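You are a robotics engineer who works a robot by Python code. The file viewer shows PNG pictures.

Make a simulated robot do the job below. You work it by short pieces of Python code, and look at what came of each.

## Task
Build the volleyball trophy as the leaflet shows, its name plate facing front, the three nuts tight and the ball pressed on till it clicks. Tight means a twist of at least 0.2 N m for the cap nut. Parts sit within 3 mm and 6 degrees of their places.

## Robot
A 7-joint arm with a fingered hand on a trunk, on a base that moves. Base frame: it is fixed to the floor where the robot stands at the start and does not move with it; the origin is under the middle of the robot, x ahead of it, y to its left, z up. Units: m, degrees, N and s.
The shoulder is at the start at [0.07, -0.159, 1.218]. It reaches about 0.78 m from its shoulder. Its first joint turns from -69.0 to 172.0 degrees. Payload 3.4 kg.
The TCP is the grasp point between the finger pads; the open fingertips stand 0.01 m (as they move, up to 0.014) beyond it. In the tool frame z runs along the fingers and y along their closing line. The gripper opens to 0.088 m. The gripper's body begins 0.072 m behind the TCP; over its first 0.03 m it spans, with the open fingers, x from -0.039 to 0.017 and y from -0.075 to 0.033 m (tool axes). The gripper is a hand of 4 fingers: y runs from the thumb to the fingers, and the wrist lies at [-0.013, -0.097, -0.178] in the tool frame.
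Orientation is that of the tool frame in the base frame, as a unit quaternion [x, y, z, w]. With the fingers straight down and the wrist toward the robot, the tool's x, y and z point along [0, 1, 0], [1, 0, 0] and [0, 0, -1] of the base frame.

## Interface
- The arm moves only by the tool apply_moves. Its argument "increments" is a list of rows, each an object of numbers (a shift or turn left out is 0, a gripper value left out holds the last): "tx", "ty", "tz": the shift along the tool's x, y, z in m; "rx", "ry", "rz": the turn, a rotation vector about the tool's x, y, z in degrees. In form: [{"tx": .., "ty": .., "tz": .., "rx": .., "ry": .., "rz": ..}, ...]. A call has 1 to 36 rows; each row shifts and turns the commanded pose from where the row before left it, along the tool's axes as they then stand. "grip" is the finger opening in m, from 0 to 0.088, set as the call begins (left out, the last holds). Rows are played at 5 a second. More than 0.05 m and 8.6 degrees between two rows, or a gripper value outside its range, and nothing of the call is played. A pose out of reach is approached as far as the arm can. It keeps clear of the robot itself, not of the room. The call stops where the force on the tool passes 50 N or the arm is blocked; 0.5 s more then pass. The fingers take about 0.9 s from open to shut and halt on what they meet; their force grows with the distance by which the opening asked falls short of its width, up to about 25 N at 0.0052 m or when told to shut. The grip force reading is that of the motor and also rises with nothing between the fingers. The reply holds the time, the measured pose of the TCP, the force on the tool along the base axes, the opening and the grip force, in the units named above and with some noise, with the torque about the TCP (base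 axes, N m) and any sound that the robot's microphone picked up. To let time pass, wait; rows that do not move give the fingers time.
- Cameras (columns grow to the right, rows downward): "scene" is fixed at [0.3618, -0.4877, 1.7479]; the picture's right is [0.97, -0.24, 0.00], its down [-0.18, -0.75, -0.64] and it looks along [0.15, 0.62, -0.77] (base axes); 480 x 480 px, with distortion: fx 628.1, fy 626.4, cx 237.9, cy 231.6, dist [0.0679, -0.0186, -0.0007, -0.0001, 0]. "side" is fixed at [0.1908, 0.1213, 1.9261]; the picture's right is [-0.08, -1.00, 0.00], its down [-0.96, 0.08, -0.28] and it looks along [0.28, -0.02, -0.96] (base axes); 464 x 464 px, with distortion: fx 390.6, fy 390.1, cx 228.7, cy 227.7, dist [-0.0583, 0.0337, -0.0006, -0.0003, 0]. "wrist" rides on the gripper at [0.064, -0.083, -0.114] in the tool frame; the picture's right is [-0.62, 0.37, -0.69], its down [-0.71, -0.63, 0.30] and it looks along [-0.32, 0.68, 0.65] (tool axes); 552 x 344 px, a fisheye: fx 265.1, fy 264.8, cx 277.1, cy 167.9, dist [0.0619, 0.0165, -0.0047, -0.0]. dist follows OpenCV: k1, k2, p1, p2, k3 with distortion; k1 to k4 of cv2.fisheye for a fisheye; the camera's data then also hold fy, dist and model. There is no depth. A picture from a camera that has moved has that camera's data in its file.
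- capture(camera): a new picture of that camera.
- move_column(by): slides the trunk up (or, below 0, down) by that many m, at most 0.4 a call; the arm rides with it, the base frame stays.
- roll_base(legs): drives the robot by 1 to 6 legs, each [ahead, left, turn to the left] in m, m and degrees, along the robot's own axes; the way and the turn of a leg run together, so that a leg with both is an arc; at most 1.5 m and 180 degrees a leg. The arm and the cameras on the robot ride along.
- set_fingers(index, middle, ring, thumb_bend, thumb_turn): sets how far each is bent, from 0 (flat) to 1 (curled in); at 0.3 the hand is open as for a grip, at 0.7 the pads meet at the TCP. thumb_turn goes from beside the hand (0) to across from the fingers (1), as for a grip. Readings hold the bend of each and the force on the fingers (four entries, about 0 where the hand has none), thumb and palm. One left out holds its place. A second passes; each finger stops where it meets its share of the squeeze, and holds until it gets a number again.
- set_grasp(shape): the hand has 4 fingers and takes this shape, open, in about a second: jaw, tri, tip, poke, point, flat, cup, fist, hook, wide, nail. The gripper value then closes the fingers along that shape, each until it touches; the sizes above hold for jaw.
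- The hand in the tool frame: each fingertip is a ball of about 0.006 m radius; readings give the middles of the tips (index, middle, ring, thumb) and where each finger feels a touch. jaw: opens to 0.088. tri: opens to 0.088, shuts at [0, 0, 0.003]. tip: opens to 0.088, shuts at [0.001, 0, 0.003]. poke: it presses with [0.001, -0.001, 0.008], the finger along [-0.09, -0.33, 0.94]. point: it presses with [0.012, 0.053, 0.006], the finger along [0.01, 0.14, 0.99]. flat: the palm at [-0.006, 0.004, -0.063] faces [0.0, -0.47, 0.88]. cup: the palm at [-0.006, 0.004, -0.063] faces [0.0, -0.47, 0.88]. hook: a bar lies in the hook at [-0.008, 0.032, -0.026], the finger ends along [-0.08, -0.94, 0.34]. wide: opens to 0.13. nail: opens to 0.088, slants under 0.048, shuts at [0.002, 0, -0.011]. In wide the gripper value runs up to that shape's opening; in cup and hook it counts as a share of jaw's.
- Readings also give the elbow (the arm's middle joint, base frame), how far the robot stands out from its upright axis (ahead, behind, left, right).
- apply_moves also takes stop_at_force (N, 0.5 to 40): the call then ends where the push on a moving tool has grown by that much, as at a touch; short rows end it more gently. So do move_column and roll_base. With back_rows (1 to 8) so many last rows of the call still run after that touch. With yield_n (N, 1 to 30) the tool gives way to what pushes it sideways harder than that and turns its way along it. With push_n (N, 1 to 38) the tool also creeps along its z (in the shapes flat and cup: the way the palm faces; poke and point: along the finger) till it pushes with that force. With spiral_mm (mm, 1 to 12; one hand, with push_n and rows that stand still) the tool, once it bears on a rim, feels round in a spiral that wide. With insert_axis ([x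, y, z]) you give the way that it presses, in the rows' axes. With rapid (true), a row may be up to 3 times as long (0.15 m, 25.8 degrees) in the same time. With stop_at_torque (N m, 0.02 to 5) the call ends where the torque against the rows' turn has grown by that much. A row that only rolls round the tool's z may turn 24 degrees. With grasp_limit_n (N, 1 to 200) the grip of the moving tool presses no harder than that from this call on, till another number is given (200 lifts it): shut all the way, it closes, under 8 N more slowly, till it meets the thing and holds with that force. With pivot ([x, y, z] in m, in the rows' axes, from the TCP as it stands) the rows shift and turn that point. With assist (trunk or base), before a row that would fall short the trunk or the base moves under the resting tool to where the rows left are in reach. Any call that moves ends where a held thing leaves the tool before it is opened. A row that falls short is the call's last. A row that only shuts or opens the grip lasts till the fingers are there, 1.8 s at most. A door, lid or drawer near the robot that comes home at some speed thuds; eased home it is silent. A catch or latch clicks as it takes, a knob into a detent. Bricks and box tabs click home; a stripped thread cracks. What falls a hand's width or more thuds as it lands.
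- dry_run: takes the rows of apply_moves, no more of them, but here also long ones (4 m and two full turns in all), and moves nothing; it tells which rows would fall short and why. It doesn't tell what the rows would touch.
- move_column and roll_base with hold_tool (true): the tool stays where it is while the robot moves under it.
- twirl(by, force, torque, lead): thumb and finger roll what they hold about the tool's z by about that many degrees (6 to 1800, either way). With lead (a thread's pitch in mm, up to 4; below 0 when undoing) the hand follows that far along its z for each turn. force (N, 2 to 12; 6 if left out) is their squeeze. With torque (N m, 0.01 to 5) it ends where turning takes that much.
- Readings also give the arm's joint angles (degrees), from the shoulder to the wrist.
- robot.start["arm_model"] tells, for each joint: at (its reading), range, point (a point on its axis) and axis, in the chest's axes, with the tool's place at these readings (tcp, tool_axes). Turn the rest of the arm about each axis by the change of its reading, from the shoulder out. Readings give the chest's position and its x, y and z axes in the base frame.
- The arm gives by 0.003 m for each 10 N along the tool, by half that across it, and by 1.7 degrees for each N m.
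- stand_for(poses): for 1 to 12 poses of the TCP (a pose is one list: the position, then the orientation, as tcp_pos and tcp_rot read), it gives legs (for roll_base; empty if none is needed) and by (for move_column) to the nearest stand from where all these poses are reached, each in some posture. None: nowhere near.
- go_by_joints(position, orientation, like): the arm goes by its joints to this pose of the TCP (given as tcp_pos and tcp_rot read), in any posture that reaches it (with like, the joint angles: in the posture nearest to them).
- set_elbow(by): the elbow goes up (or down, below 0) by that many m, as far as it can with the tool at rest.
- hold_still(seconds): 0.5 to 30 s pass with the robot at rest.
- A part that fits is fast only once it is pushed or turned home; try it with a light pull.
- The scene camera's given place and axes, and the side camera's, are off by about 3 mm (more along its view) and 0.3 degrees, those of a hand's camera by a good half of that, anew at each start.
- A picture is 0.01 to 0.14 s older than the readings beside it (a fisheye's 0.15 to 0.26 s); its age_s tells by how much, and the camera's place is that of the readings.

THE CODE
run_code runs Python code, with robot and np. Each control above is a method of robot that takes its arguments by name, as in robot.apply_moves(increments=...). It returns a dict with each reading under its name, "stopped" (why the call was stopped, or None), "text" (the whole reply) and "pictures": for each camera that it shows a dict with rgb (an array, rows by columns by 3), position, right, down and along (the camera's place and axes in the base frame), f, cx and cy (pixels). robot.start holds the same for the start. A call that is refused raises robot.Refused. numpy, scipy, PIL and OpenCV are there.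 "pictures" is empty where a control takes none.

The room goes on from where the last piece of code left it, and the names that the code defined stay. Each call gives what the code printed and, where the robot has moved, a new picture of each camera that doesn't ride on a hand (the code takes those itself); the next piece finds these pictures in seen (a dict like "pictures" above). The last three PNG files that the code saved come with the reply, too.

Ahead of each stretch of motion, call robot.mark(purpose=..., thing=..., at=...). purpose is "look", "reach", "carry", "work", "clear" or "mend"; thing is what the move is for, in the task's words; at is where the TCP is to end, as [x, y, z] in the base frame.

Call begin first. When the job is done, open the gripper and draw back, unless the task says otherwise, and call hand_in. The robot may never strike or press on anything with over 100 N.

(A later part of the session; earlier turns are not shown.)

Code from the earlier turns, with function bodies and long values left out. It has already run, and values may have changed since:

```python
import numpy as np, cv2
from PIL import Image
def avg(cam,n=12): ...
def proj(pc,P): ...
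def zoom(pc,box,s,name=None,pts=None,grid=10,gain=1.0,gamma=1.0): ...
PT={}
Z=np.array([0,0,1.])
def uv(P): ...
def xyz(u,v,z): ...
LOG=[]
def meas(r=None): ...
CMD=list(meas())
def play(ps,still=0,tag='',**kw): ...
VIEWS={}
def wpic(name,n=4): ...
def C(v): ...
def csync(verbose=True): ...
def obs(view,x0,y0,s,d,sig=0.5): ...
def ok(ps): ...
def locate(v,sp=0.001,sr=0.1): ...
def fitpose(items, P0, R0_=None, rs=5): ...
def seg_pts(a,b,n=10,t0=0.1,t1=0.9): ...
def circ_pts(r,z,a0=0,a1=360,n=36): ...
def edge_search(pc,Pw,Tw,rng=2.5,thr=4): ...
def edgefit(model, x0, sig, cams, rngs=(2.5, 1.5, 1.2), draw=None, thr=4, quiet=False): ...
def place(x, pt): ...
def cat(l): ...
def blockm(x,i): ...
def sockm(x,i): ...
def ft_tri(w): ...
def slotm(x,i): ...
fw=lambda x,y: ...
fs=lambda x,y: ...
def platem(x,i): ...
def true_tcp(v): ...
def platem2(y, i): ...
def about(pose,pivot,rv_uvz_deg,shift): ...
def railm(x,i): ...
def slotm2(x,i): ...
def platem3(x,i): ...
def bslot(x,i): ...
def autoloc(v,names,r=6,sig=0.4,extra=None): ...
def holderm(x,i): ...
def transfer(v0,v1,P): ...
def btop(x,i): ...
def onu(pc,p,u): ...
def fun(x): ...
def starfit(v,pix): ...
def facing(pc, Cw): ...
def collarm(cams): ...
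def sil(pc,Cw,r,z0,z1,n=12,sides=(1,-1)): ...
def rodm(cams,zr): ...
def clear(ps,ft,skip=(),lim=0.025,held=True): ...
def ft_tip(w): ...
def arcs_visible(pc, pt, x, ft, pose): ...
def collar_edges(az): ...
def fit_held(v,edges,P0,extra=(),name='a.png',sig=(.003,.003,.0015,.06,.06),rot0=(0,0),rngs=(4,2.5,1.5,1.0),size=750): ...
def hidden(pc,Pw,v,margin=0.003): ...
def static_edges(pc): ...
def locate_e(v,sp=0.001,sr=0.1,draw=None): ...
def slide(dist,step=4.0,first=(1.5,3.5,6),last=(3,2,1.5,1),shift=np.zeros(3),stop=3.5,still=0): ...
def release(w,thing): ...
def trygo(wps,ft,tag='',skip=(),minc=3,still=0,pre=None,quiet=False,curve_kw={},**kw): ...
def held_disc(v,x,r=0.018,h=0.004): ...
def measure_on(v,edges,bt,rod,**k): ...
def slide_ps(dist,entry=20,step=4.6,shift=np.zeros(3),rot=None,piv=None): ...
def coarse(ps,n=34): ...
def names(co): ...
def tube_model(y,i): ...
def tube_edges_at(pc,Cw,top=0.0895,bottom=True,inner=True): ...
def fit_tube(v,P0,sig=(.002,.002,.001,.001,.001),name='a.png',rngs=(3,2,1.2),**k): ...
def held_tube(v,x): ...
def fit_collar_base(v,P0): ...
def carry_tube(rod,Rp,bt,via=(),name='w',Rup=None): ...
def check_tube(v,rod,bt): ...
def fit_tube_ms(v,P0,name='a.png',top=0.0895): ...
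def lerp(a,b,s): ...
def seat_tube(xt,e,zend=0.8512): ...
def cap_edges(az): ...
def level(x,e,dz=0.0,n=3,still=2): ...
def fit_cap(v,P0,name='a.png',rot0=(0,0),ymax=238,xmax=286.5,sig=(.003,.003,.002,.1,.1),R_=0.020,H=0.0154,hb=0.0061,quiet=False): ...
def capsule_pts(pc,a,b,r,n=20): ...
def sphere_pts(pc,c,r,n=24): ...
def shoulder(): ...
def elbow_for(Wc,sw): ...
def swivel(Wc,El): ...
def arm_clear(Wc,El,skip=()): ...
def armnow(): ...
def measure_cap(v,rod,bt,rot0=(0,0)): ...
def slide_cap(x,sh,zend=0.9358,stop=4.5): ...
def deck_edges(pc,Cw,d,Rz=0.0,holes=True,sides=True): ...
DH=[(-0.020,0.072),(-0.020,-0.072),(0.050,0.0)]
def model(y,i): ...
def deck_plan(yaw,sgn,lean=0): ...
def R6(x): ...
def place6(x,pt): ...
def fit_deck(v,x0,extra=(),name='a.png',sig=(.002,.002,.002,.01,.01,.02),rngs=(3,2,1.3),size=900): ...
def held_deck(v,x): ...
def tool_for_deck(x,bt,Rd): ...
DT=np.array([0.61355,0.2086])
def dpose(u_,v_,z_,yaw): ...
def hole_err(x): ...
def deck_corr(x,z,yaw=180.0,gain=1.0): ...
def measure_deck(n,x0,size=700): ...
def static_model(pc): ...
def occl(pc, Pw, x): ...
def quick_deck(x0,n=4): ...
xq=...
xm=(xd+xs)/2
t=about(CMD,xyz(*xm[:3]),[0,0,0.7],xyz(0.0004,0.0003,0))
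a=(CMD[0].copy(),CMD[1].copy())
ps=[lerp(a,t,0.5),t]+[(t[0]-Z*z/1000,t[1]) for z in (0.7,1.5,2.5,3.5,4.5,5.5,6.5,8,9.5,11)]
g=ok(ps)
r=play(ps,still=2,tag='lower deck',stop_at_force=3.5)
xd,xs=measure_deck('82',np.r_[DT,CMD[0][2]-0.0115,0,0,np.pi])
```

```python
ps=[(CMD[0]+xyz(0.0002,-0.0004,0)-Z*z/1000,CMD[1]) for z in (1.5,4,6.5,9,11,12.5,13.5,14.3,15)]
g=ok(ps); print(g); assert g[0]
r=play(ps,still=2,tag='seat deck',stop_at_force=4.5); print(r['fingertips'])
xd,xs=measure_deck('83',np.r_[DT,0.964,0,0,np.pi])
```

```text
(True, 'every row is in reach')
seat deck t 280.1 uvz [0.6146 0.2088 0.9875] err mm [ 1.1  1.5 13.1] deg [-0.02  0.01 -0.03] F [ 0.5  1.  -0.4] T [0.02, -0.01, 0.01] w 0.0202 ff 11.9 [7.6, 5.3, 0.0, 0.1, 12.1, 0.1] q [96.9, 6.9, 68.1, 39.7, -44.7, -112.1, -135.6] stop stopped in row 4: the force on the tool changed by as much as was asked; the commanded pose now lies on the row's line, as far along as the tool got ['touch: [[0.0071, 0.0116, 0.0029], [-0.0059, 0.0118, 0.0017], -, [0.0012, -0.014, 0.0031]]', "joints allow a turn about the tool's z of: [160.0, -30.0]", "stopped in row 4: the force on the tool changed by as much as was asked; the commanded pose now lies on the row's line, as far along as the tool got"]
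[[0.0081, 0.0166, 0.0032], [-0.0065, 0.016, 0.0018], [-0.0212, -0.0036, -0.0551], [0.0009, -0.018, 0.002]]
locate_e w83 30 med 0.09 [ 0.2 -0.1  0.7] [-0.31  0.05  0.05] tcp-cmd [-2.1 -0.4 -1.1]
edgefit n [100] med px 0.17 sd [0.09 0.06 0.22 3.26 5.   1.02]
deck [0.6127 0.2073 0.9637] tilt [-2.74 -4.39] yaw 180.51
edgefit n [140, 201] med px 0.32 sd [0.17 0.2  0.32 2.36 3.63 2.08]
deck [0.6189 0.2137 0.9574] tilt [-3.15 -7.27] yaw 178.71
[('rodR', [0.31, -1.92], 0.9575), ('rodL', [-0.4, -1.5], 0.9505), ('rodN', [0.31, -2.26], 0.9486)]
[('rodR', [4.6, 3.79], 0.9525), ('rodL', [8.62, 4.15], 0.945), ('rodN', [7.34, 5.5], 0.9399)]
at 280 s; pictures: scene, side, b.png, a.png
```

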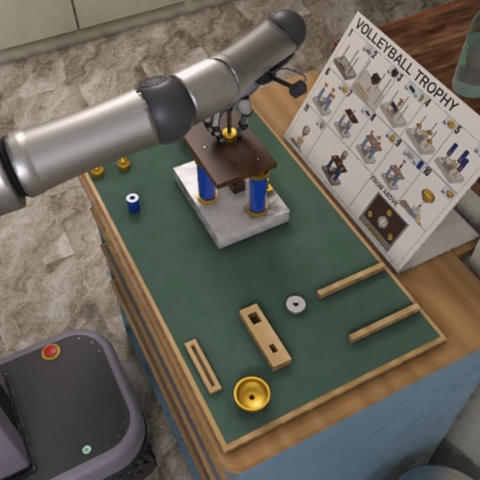

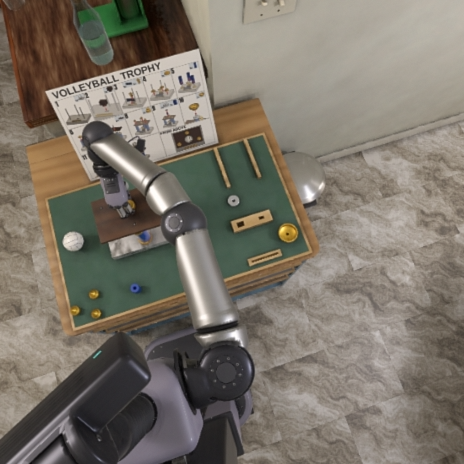

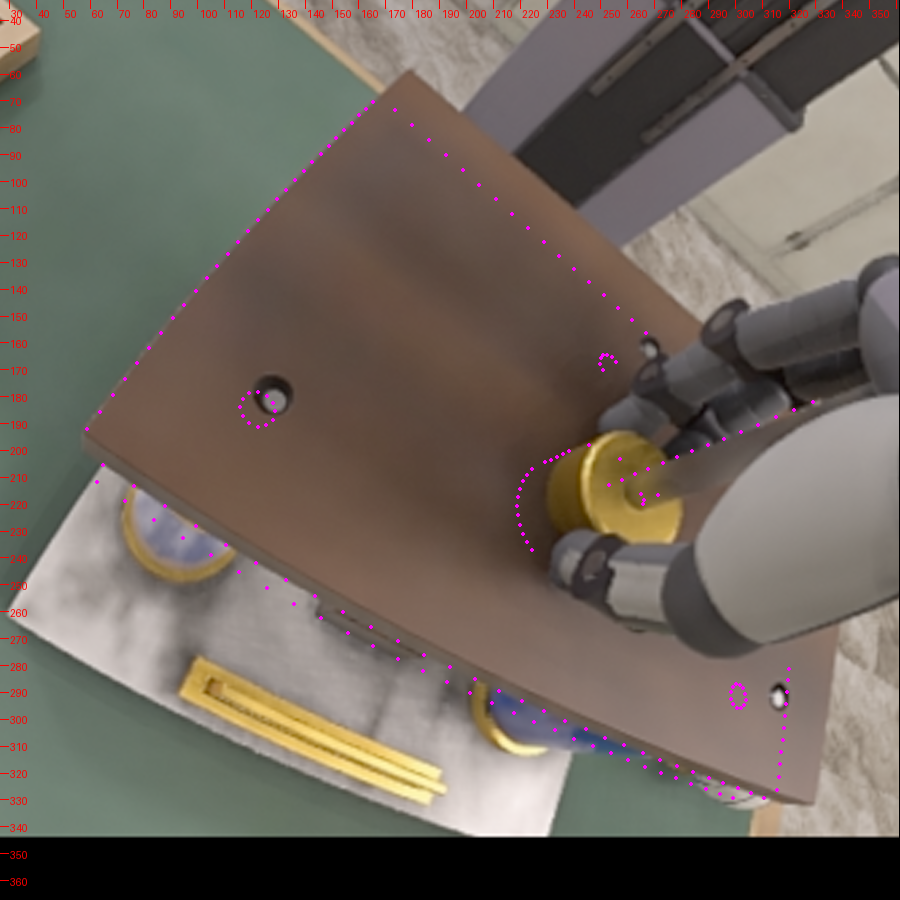

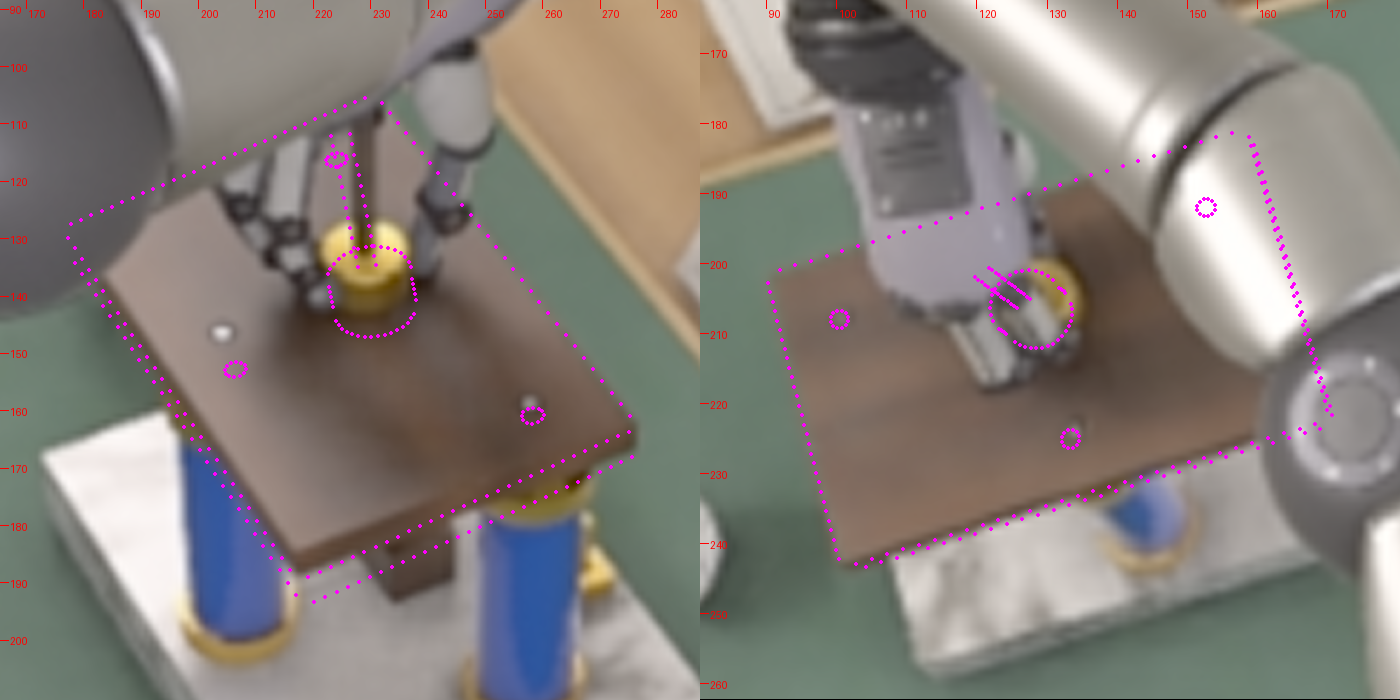

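```python
x0=np.r_[DT,0.9745,0,0,np.pi]
xd=fit_deck('w83',x0,sig=(.003,.003,.003,.06,.06,.06),rngs=(4,2.5,1.3),name='b.png',size=600)
xs=fit_deck(None,xd,extra=('s83','d83'),sig=(.003,.003,.003,.06,.06,.06),rngs=(2,1.5,1.0),size=500)
print(hole_err(xd)); print(hole_err(xs)); csync(); print(uv(CMD[0]),uv(true_tcp('w83')[0]))
```

```text
edgefit n [140] med px 0.19 sd [0.05 0.05 0.13 2.07 2.29 0.83]
deck [0.6143 0.2086 0.9761] tilt [-0.11  1.06] yaw 179.83
edgefit n [231, 182] med px 0.22 sd [0.15 0.19 0.27 1.78 2.75 1.57]
deck [0.6131 0.2082 0.9744] tilt [-0.37  0.14] yaw 179.93
[('rodR', [0.17, -0.43], 0.9646), ('rodL', [0.9, 0.17], 0.9643), ('rodN', [0.69, 0.28], 0.9658)]
[('rodR', [-0.7, -0.89], 0.9635), ('rodL', [-0.22, -0.29], 0.9626), ('rodN', [-0.31, -0.3], 0.9632)]
csync [-0.9 -1.2 -0.8] [ 0.02 -0.06 -0.08] 0.0011 20
[0.61374057 0.20758799 0.98666133] [0.61247848 0.20843111 0.98644872]
at 280 s; pictures: scene, side, b.png, a.png
```

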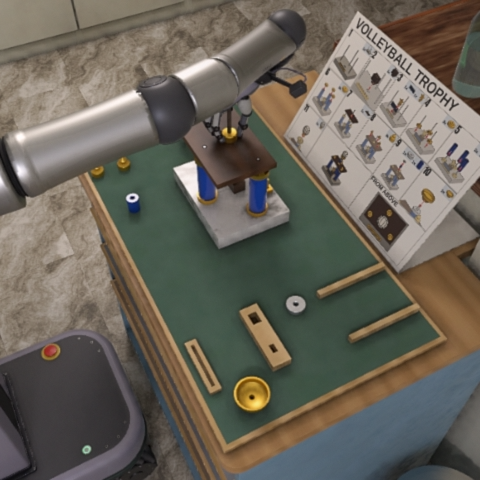

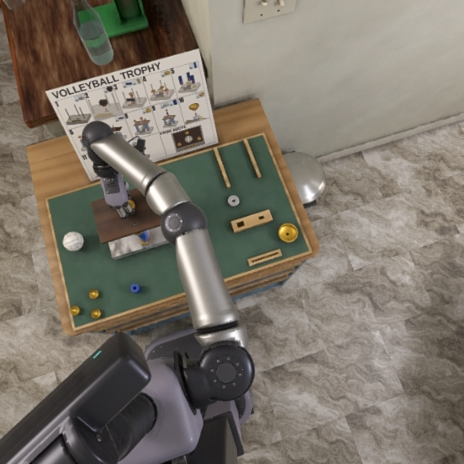

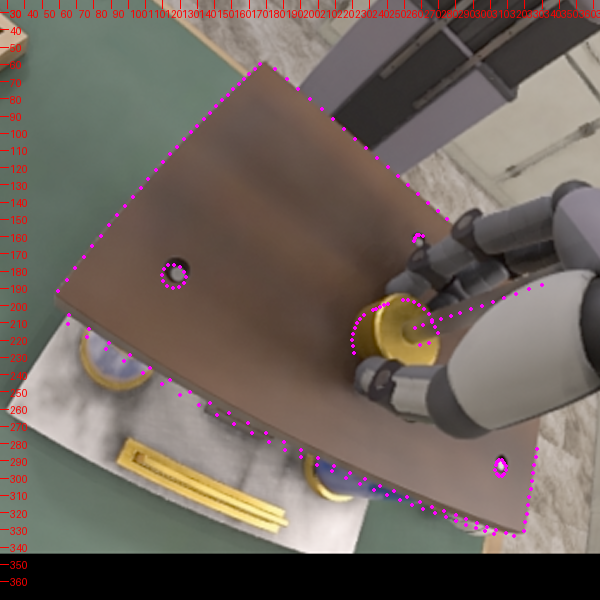

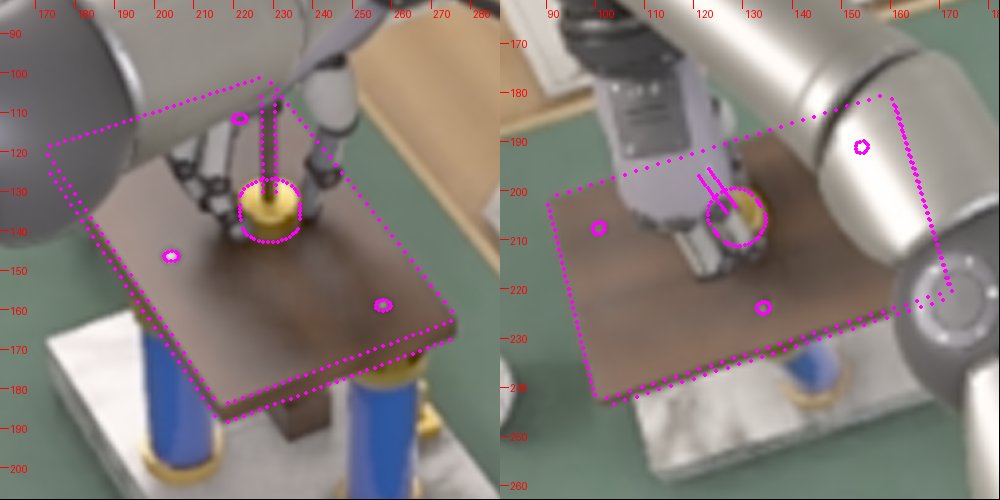

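```python
b=CMD[0]+xyz(0.0001,0.0010,0)
ps=[(b-Z*z/1000,CMD[1]) for z in (-0.4,0.3,1.3,2.8,4.5,6.5,8.3,9.7,10.7,11.5,12.2)]
g=ok(ps); print(g); assert g[0]
r=play(ps,still=2,tag='seat deck',stop_at_force=5.0); print(r['fingertips'])
xq=quick_deck(np.r_[DT,meas()[0][2]-0.0122,0,0,np.pi]); print(hole_err(xq))
```

```text
(True, 'every row is in reach')
seat deck t 281.8 uvz [0.6146 0.2088 0.9875] err mm [ 0.8  0.2 13. ] deg [-0.02  0.06  0.08] F [-0.8 -0.1  0. ] T [0.02, -0.03, -0.04] w 0.0202 ff 12.1 [7.4, 5.6, 0.0, 0.0, 12.2, 0.0] q [96.9, 6.9, 67.9, 39.7, -44.6, -112.1, -135.7] stop stopped in row 6: the force on the tool changed by as much as was asked; the commanded pose now lies on the row's line, as far along as the tool got ['touch: [[0.0076, 0.0117, 0.0019], [-0.006, 0.0118, 0.003], -, [0.0012, -0.0144, 0.0024]]', "joints allow a turn about the tool's z of: [160.0, -30.0]", "stopped in row 6: the force on the tool changed by as much as was asked; the commanded pose now lies on the row's line, as far along as the tool got"]
[[0.0081, 0.0166, 0.0032], [-0.0065, 0.016, 0.0018], [-0.0212, -0.0036, -0.0551], [0.0001, -0.0182, 0.0022]]
edgefit n [229, 176] med px 0.2 sd [0.13 0.17 0.24 1.62 2.79 1.49]
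deck [0.6128 0.2079 0.975 ] tilt [-0.16  0.28] yaw 179.99
[('rodR', [-0.92, -1.1], 0.9638), ('rodL', [-0.6, -0.5], 0.9634), ('rodN', [-0.61, -0.58], 0.9639)]
at 282 s; pictures: scene, side, c.png
```

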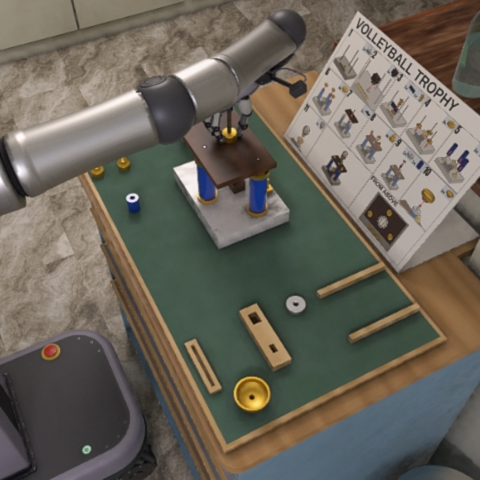

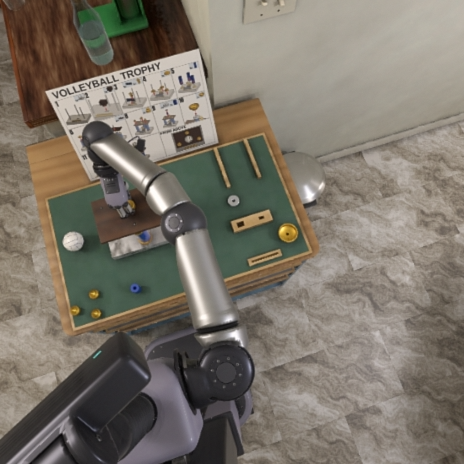

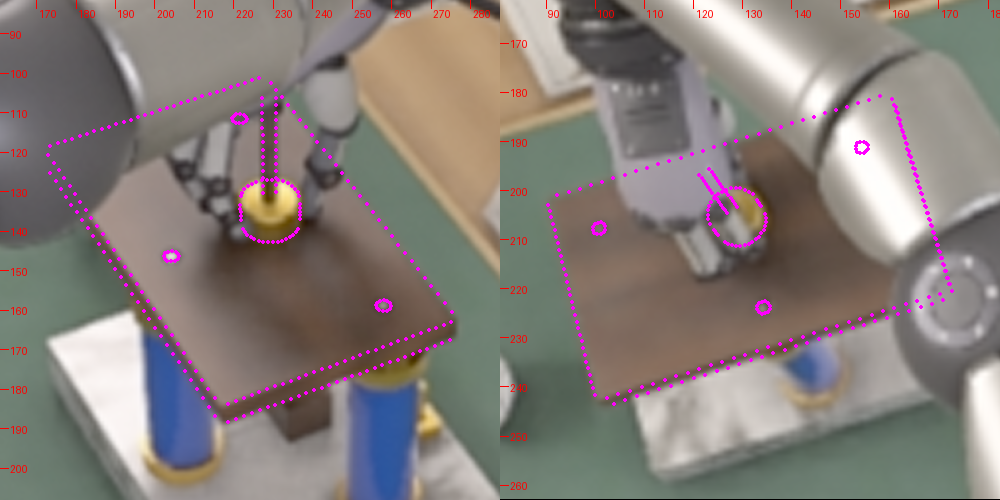

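```python
csync()
wpic('w84',16); locate_e('w84'); xd=fit_deck('w84',xq,sig=(.003,.003,.003,.06,.06,.06),rngs=(3,2,1.3),name='c.png',size=400); print(hole_err(xd))
pc=C('w84'); ims=[]
for h,k_ in zip(DH,('rodR','rodL','rodN')):
    c=xyz(*xd[:3])+R6(xd)@np.array([h[0],h[1],0]); p=proj(pc,c)[0]
    pts=[c+0.0034*np.array([np.cos(t_),np.sin(t_),0]) for t_ in np.linspace(0,6.28,16)]+[c,np.r_[c[:2],0.974],np.r_[PT[k_][:2],0.974]]
    ims.append(zoom(pc,(p[0]-12,p[1]-12,p[0]+12,p[1]+12),20,pts=np.array(pts),gamma=0.5,grid=5))
    print(k_,np.round(p,1),'u+1mm',np.round(proj(pc,c+xyz(0.001,0,0))[0]-p,2),'v+1mm',np.round(proj(pc,c+xyz(0,0.001,0))[0]-p,2),'z-1mm',np.round(proj(pc,c-Z*0.001)[0]-p,2))
im=Image.new('RGB',(1440,480))
for i,m in enumerate(ims): im.paste(m,(480*i,0))
im.save('a.png')
```

```text
csync [-1.2 -0.2 -0.9] [ 0.02 -0.06 -0.03] 0.0012 20
locate_e w84 30 med 0.09 [ 0.2 -0.2  0.9] [-0.36  0.04  0.05] tcp-cmd [-0.9 -0.1 -0.3]
edgefit n [171] med px 0.24 sd [0.05 0.05 0.1  1.65 1.85 0.7 ]
deck [0.6117 0.2082 0.9753] tilt [ 0.36 -0.22] yaw 179.59
[('rodR', [-2.5, -0.92], 0.9636), ('rodL', [-1.16, -0.32], 0.9646), ('rodN', [-1.68, 0.09], 0.9638)]
rodR [128.  178.3] u+1mm [-1.05  1.57] v+1mm [1.68 1.16] z-1mm [-0.48  0.64]
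rodL [316.4 290.7] u+1mm [-0.22  1.32] v+1mm [0.85 0.42] z-1mm [-1.08  0.07]
rodN [268.4 161.3] u+1mm [-0.34  1.  ] v+1mm [0.97 0.8 ] z-1mm [-0.9   0.49]
at 282 s; pictures: scene, side, c.png, a.png
```

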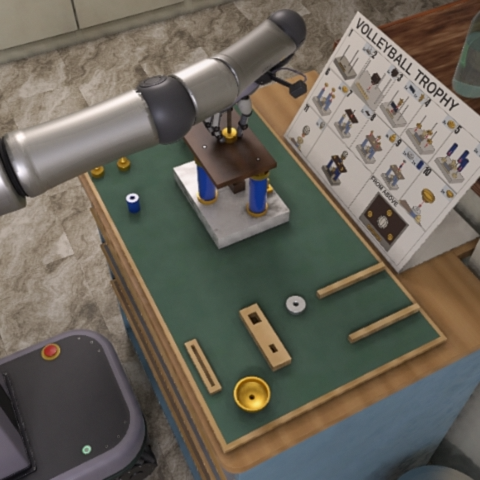

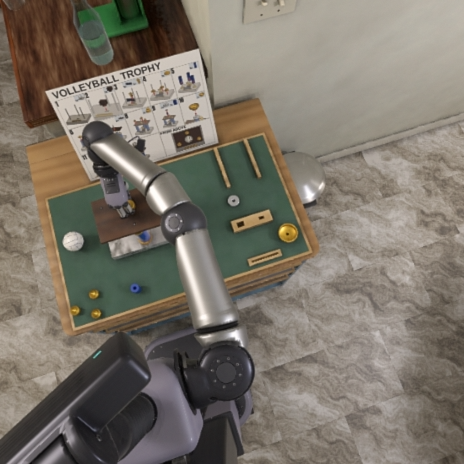

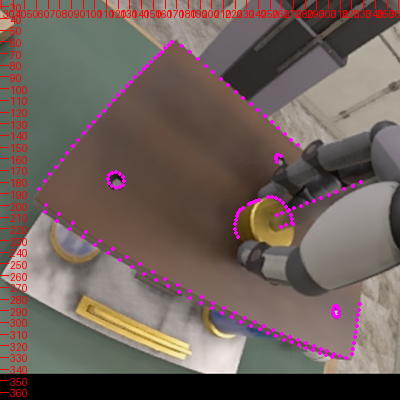

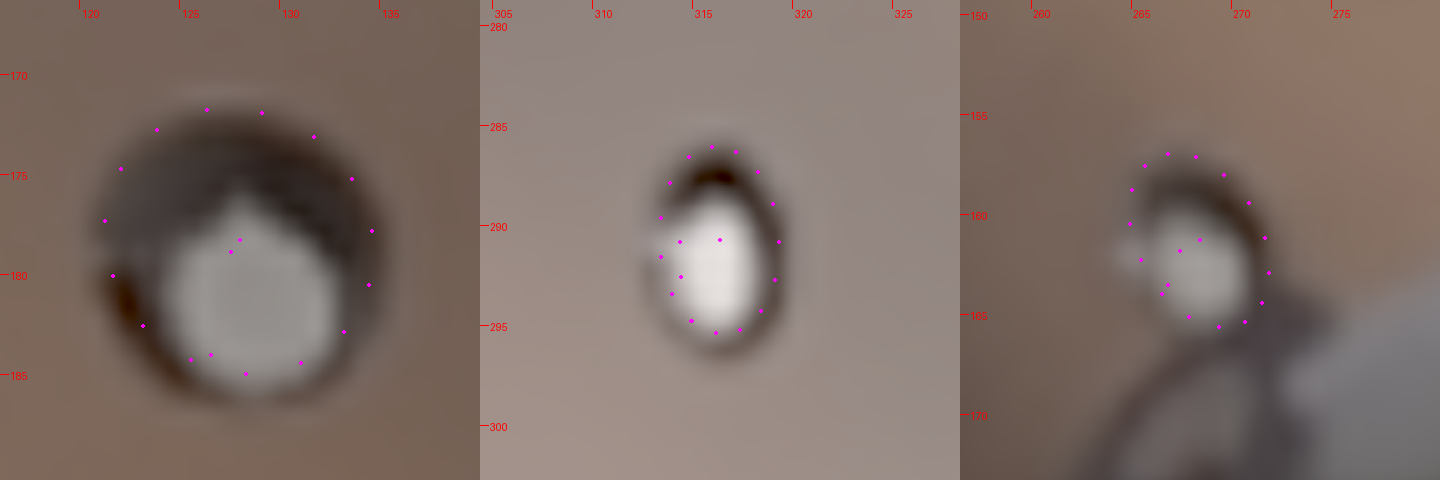

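```python
def hole_zoom(v,xd):
    pc=C(v); ims=[]
    for h,k_ in zip(DH,('rodR','rodL','rodN')):
        c=xyz(*xd[:3])+R6(xd)@np.array([h[0],h[1],0]); p=proj(pc,c)[0]
        ims.append(zoom(pc,(p[0]-12,p[1]-12,p[0]+12,p[1]+12),20,pts=np.array([c]),gamma=0.5,grid=5))
    im=Image.new('RGB',(1440,480))
    for i,m in enumerate(ims): im.paste(m,(480*i,0))
    im.save('a.png')
b=CMD[0].copy()
ps=[(b+Z*0.0015+xyz(0.0002,0.0003,0),CMD[1]),(b+Z*0.0022+xyz(0.0006,0.0010,0),CMD[1])]
r=play(ps,still=3,tag='unload')
wpic('w85',12); locate_e('w85'); xd=fit_deck('w85',xd+[0.0005,0.0008,0.001,0,0,0],sig=(.003,.003,.003,.06,.06,.06),rngs=(3,2,1.3),name='c.png',size=300); print(hole_err(xd))
hole_zoom('w85',xd); xq=quick_deck(xd,8); print(hole_err(xq))
```

```text
unload t 282.9 uvz [0.6144 0.2102 0.9883] err mm [ 0.4  0.6 -0.5] deg [-0.02  0.06  0.03] F [ 0.4 -0.1 -2.6] T [0.02, -0.02, -0.01] w 0.0202 ff 12.1 [7.2, 5.4, 0.0, 0.1, 11.9, 0.0] q [97.0, 6.6, 68.0, 39.2, -44.4, -112.4, -135.7] stop None ['mean force: [-0.17, 0.04, -2.05]', 'touch: [[0.0072, 0.0121, 0.0028], [-0.0056, 0.0121, 0.0014], -, [0.0, -0.0145, 0.0037]]', "joints allow a turn about the tool's z of: [160.0, -30.0]"]
locate_e w85 30 med 0.07 [ 0.1 -0.4  0.4] [-0.    0.4   0.29] tcp-cmd [-0.1  0.2 -0.3]
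edgefit n [175] med px 0.23 sd [0.05 0.04 0.1  1.54 1.98 0.74]
deck [0.6131 0.2095 0.9773] tilt [ 0.86 -0.09] yaw 180.08
[('rodR', [-0.5, 0.73], 0.9649), ('rodL', [-0.39, 1.32], 0.9671), ('rodN', [-0.29, 1.13], 0.9659)]
edgefit n [220, 163] med px 0.21 sd [0.15 0.18 0.28 2.01 2.7  1.53]
deck [0.614  0.2096 0.976 ] tilt [-0.16 -0.22] yaw 180.27
[('rodR', [0.68, 0.67], 0.965), ('rodL', [0.31, 1.27], 0.9646), ('rodN', [0.65, 0.84], 0.9645)]
at 283 s; pictures: scene, side, a.png, c.png
```

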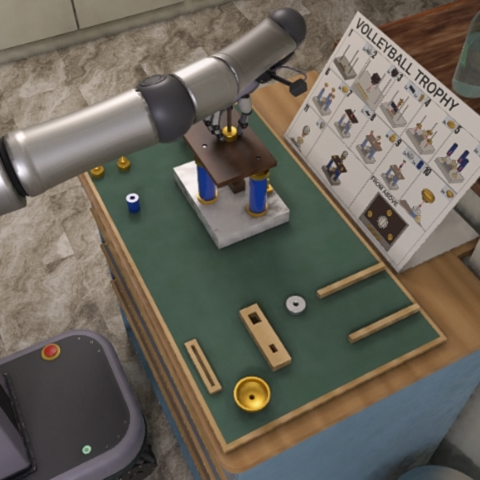

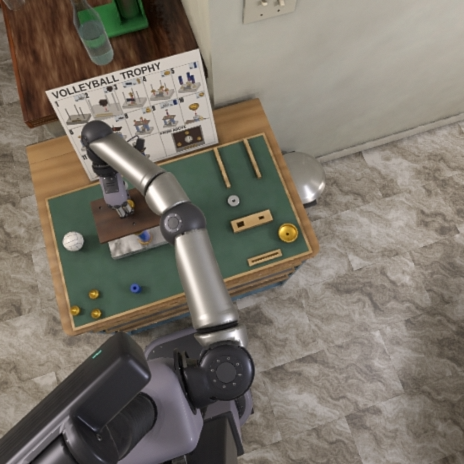

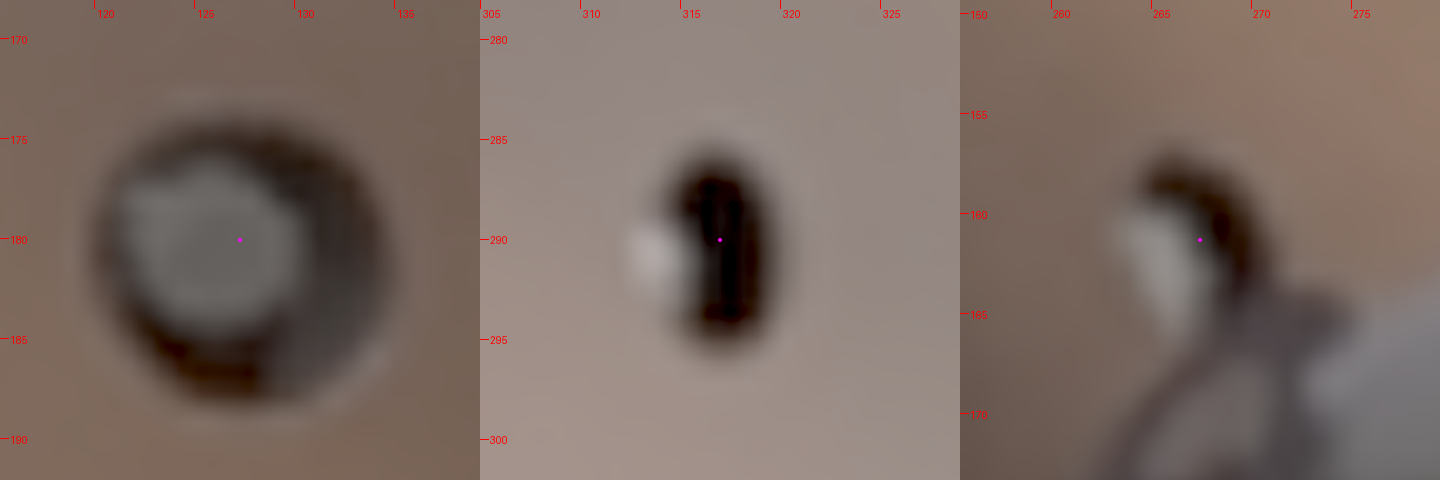

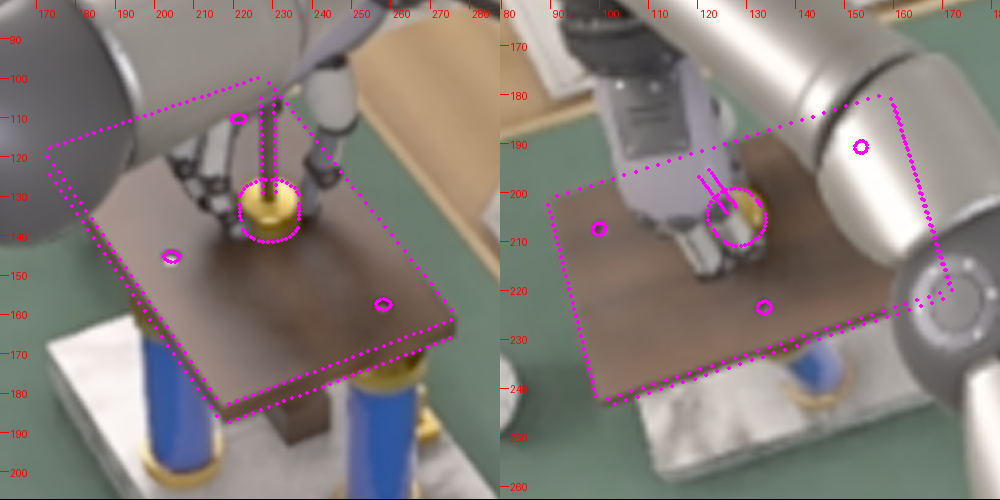

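```python
b=CMD[0].copy(); dirn=xyz(-0.6,-0.8,0)/1000
steps=[(0.25,0.3),(0.45,0.8),(0.6,1.4),(0.75,2.0),(0.9,2.5),(1.05,3.0),(1.2,3.4),(1.35,3.8),(1.5,4.2)]
ps=[(b+dirn*s-Z*z/1000,CMD[1]) for s,z in steps]
r=play(ps,still=2,tag='ease deck',stop_at_force=7.0)
xq=quick_deck(np.r_[DT,meas()[0][2]-0.0122,0,0,np.pi],8); print(hole_err(xq))
wpic('w86',8); hole_zoom('w86',xq)
```

```text
ease deck t 285.3 uvz [0.6141 0.2082 0.985 ] err mm [ 0.9 -0.2  0.4] deg [-0.02  0.06 -0.13] F [ 1.4 -0.2 -0.9] T [0.05, -0.04, -0.01] w 0.0202 ff 12.4 [6.7, 5.0, 0.0, 0.1, 12.4, 0.0] q [96.9, 7.3, 67.8, 40.6, -44.5, -111.5, -135.4] stop None ['mean force: [0.33, 0.0, -2.01]', 'touch: [[0.0075, 0.0118, 0.003], [-0.0052, 0.0121, 0.0026], -, [0.0005, -0.0142, 0.0027]]', "joints allow a turn about the tool's z of: [160.0, -30.0]"]
edgefit n [213, 186] med px 0.24 sd [0.15 0.21 0.29 2.03 2.9  1.61]
deck [0.6132 0.2092 0.9711] tilt [ 0.84 -0.52] yaw 179.94
[('rodR', [-0.43, 0.4], 0.9589), ('rodL', [0.01, 0.98], 0.961), ('rodN', [-0.06, 0.97], 0.9593)]
at 285 s; pictures: scene, side, c.png, a.png
```

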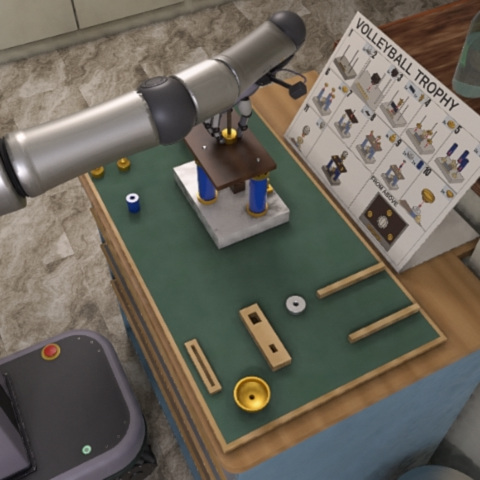

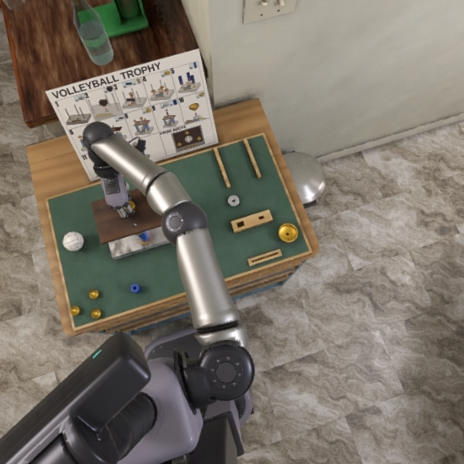

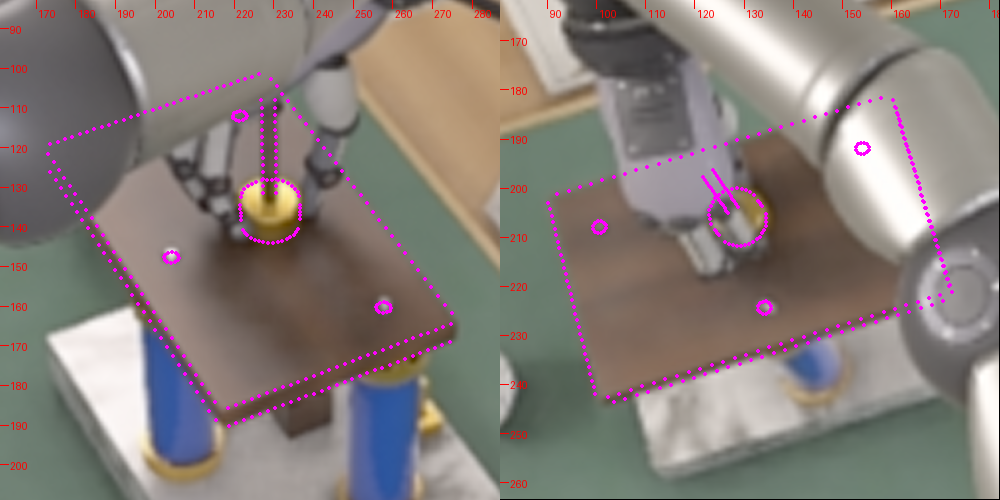

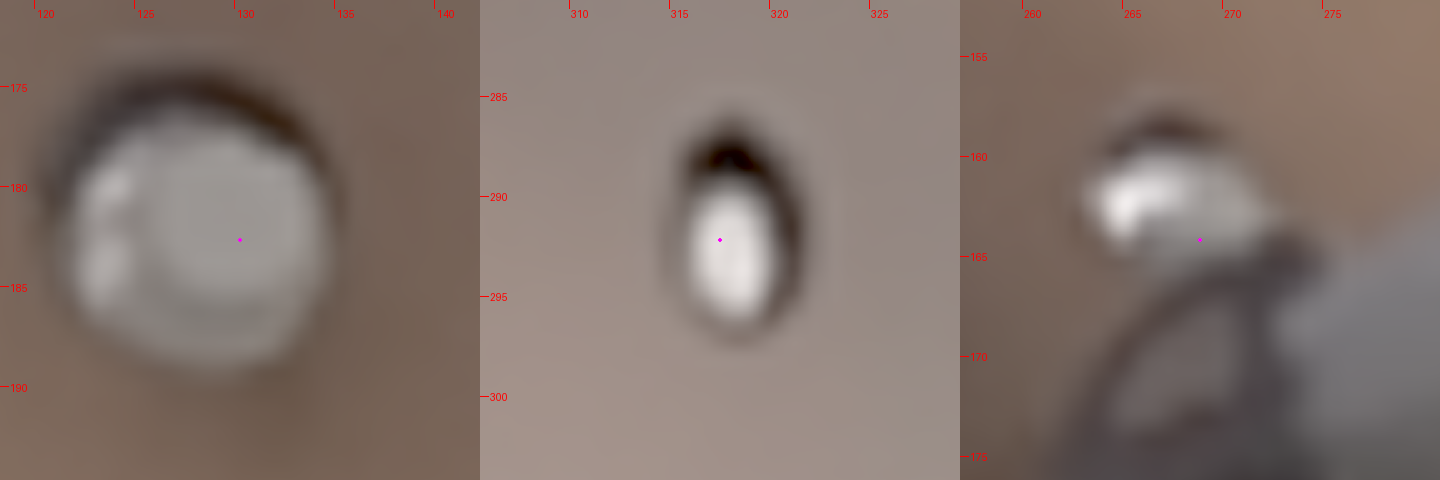

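```python
a=(CMD[0].copy(),CMD[1].copy()); t=about(CMD,xyz(0.6337,0.137,0.97),[0,0,-0.35],xyz(0.0004,0.0002,-0.002))
ps=[lerp(a,t,s) for s in (0.25,0.5,0.75,1.0)]
r=play(ps,still=3,tag='ease deck',stop_at_force=6.0)
xq=quick_deck(np.r_[DT,meas()[0][2]-0.0122,0,0,np.pi],8); print(hole_err(xq))
wpic('w87',8); hole_zoom('w87',xq); zoom(C('w87'),(60,100,380,344),4,'b.png',gamma=0.7)
```

```text
ease deck t 286.9 uvz [0.6124 0.2093 0.9824] err mm [-1.6  0.6 -0.2] deg [0.23 0.09 0.38] F [ 1.5 -0.3 -1.8] T [0.06, -0.04, -0.01] w 0.0202 ff 12.1 [6.9, 5.3, 0.1, 0.0, 12.1, 0.2] q [96.7, 7.2, 67.7, 40.4, -44.5, -111.4, -135.6] stop None ['mean force: [-0.07, -0.27, -1.84]', 'touch: [[0.007, 0.0116, 0.0042], [-0.0059, 0.0119, 0.0018], -, [-0.0005, -0.0142, 0.0027]]', "joints allow a turn about the tool's z of: [160.0, -30.0]"]
edgefit n [216, 171] med px 0.21 sd [0.14 0.19 0.27 2.01 3.31 1.61]
deck [0.6126 0.2085 0.9703] tilt [ 2.89 -0.62] yaw 180.08
[('rodR', [-0.91, 0.22], 0.9556), ('rodL', [-0.84, 0.64], 0.9629), ('rodN', [-0.72, 0.56], 0.9585)]
at 287 s; pictures: scene, side, c.png, a.png, b.png
```

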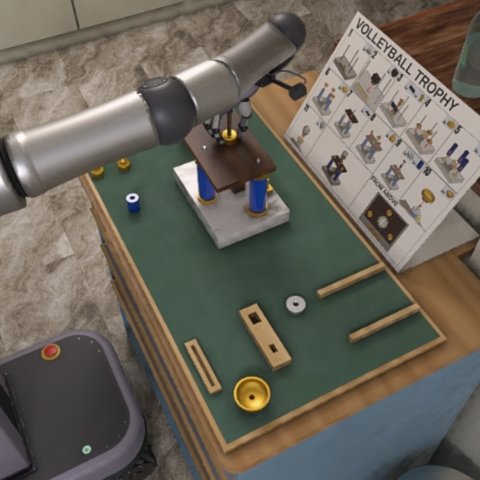

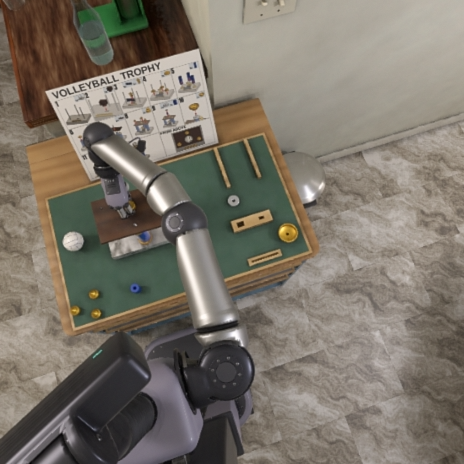

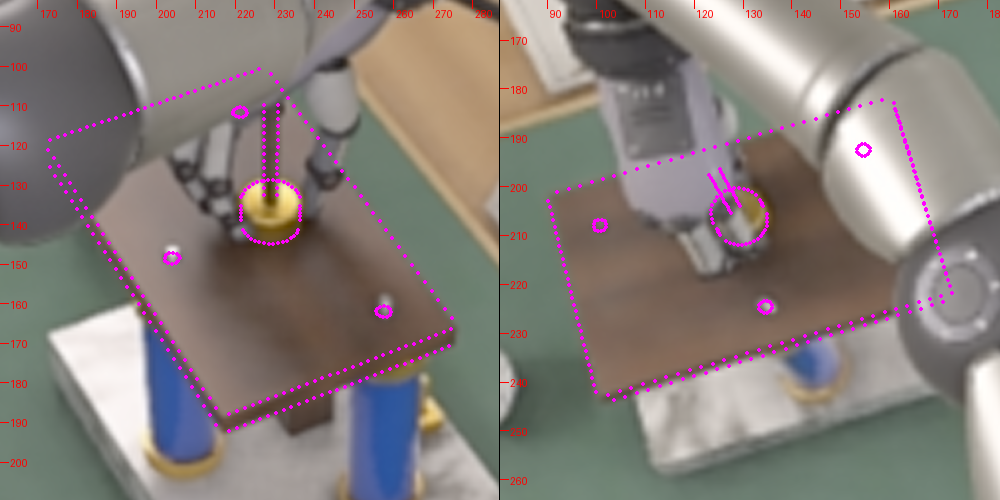

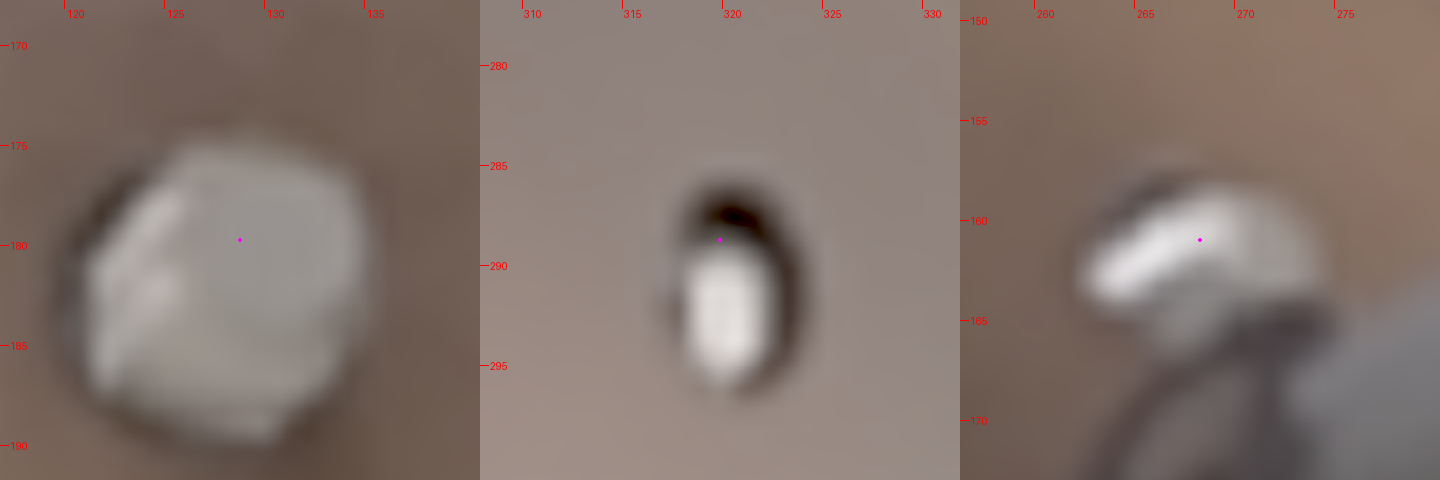

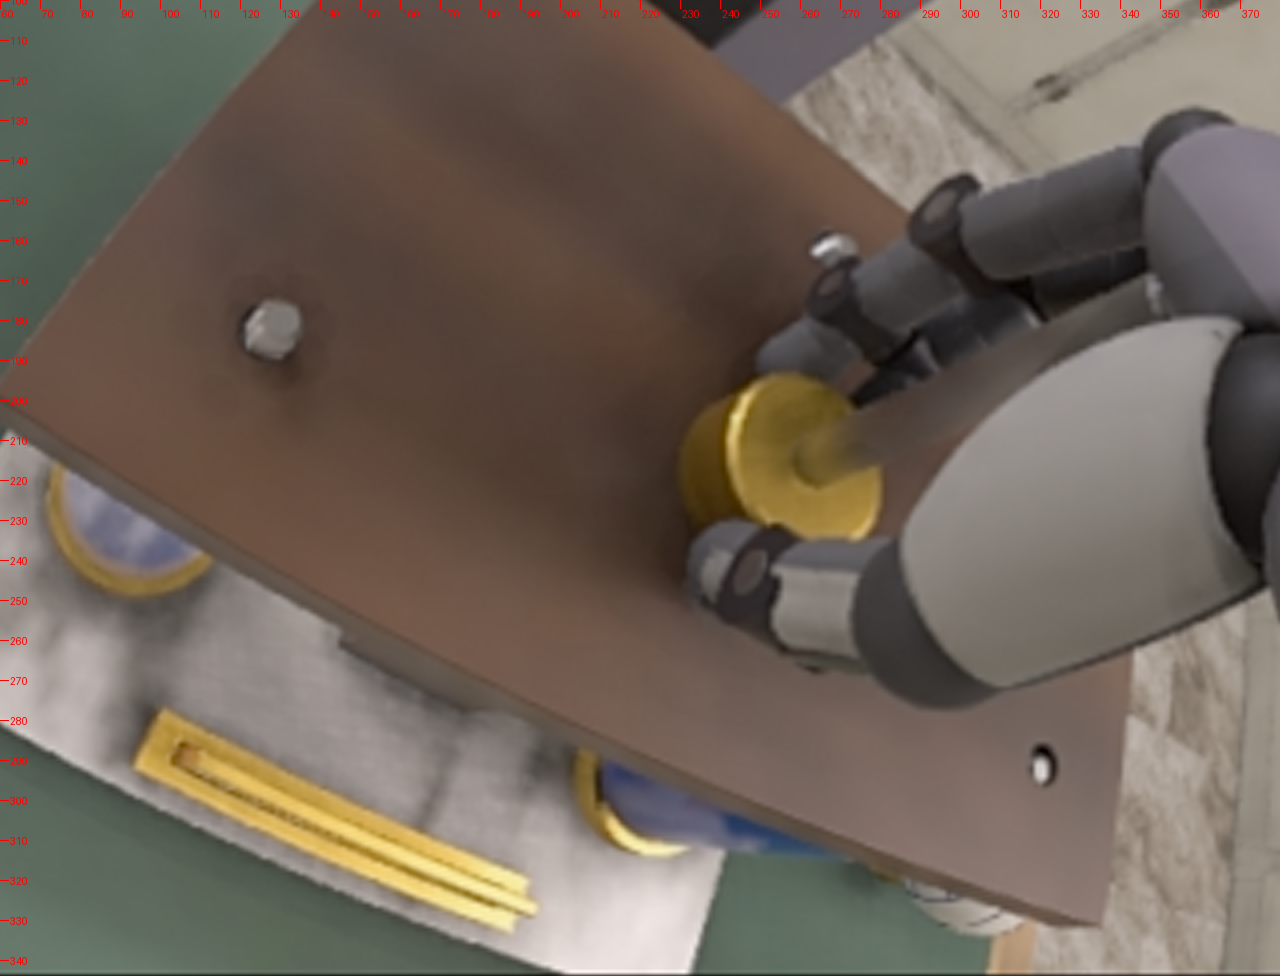

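```python
a=(CMD[0].copy(),CMD[1].copy()); t=about(CMD,xyz(0.6136,0.2086,0.97),[-1.0,0,-0.5],xyz(0.0018,-0.0002,0.0))
ps=[lerp(a,t,s) for s in (0.2,0.4,0.6,0.8,1.0)]
r=play(ps,still=3,tag='ease deck',stop_at_force=6.0)
xq=quick_deck(np.r_[DT,meas()[0][2]-0.0122,0.02,0,np.pi],8); print(hole_err(xq))
wpic('w88',8); zoom(C('w88'),(60,100,380,344),4,'b.png',gamma=0.7)
```

```text
ease deck t 288.7 uvz [0.6154 0.2096 0.9834] err mm [-0.3  0.9  0.8] deg [ 0.36  0.33 -0.25] F [-0.4 -0.2 -3.2] T [0.01, -0.01, 0.06] w 0.0201 ff 11.9 [7.7, 4.5, 0.0, 0.1, 11.1, 0.0] q [96.2, 5.8, 67.3, 37.8, -44.5, -112.3, -135.5] stop None ['mean force: [-1.41, 0.04, -2.13]', 'touch: [[0.0066, 0.0125, 0.0033], [-0.007, 0.0125, 0.0032], -, [0.0, -0.0126, 0.0034]]', "joints allow a turn about the tool's z of: [160.0, -30.0]"]
edgefit n [217, 181] med px 0.2 sd [0.14 0.17 0.26 1.85 2.71 1.53]
deck [0.614  0.2085 0.9701] tilt [-0.42  0.78] yaw 180.08
[('rodR', [0.24, -0.58], 0.959), ('rodL', [0.33, 0.01], 0.958), ('rodN', [0.44, -0.18], 0.9594)]
at 289 s; pictures: scene, side, c.png, b.png
```

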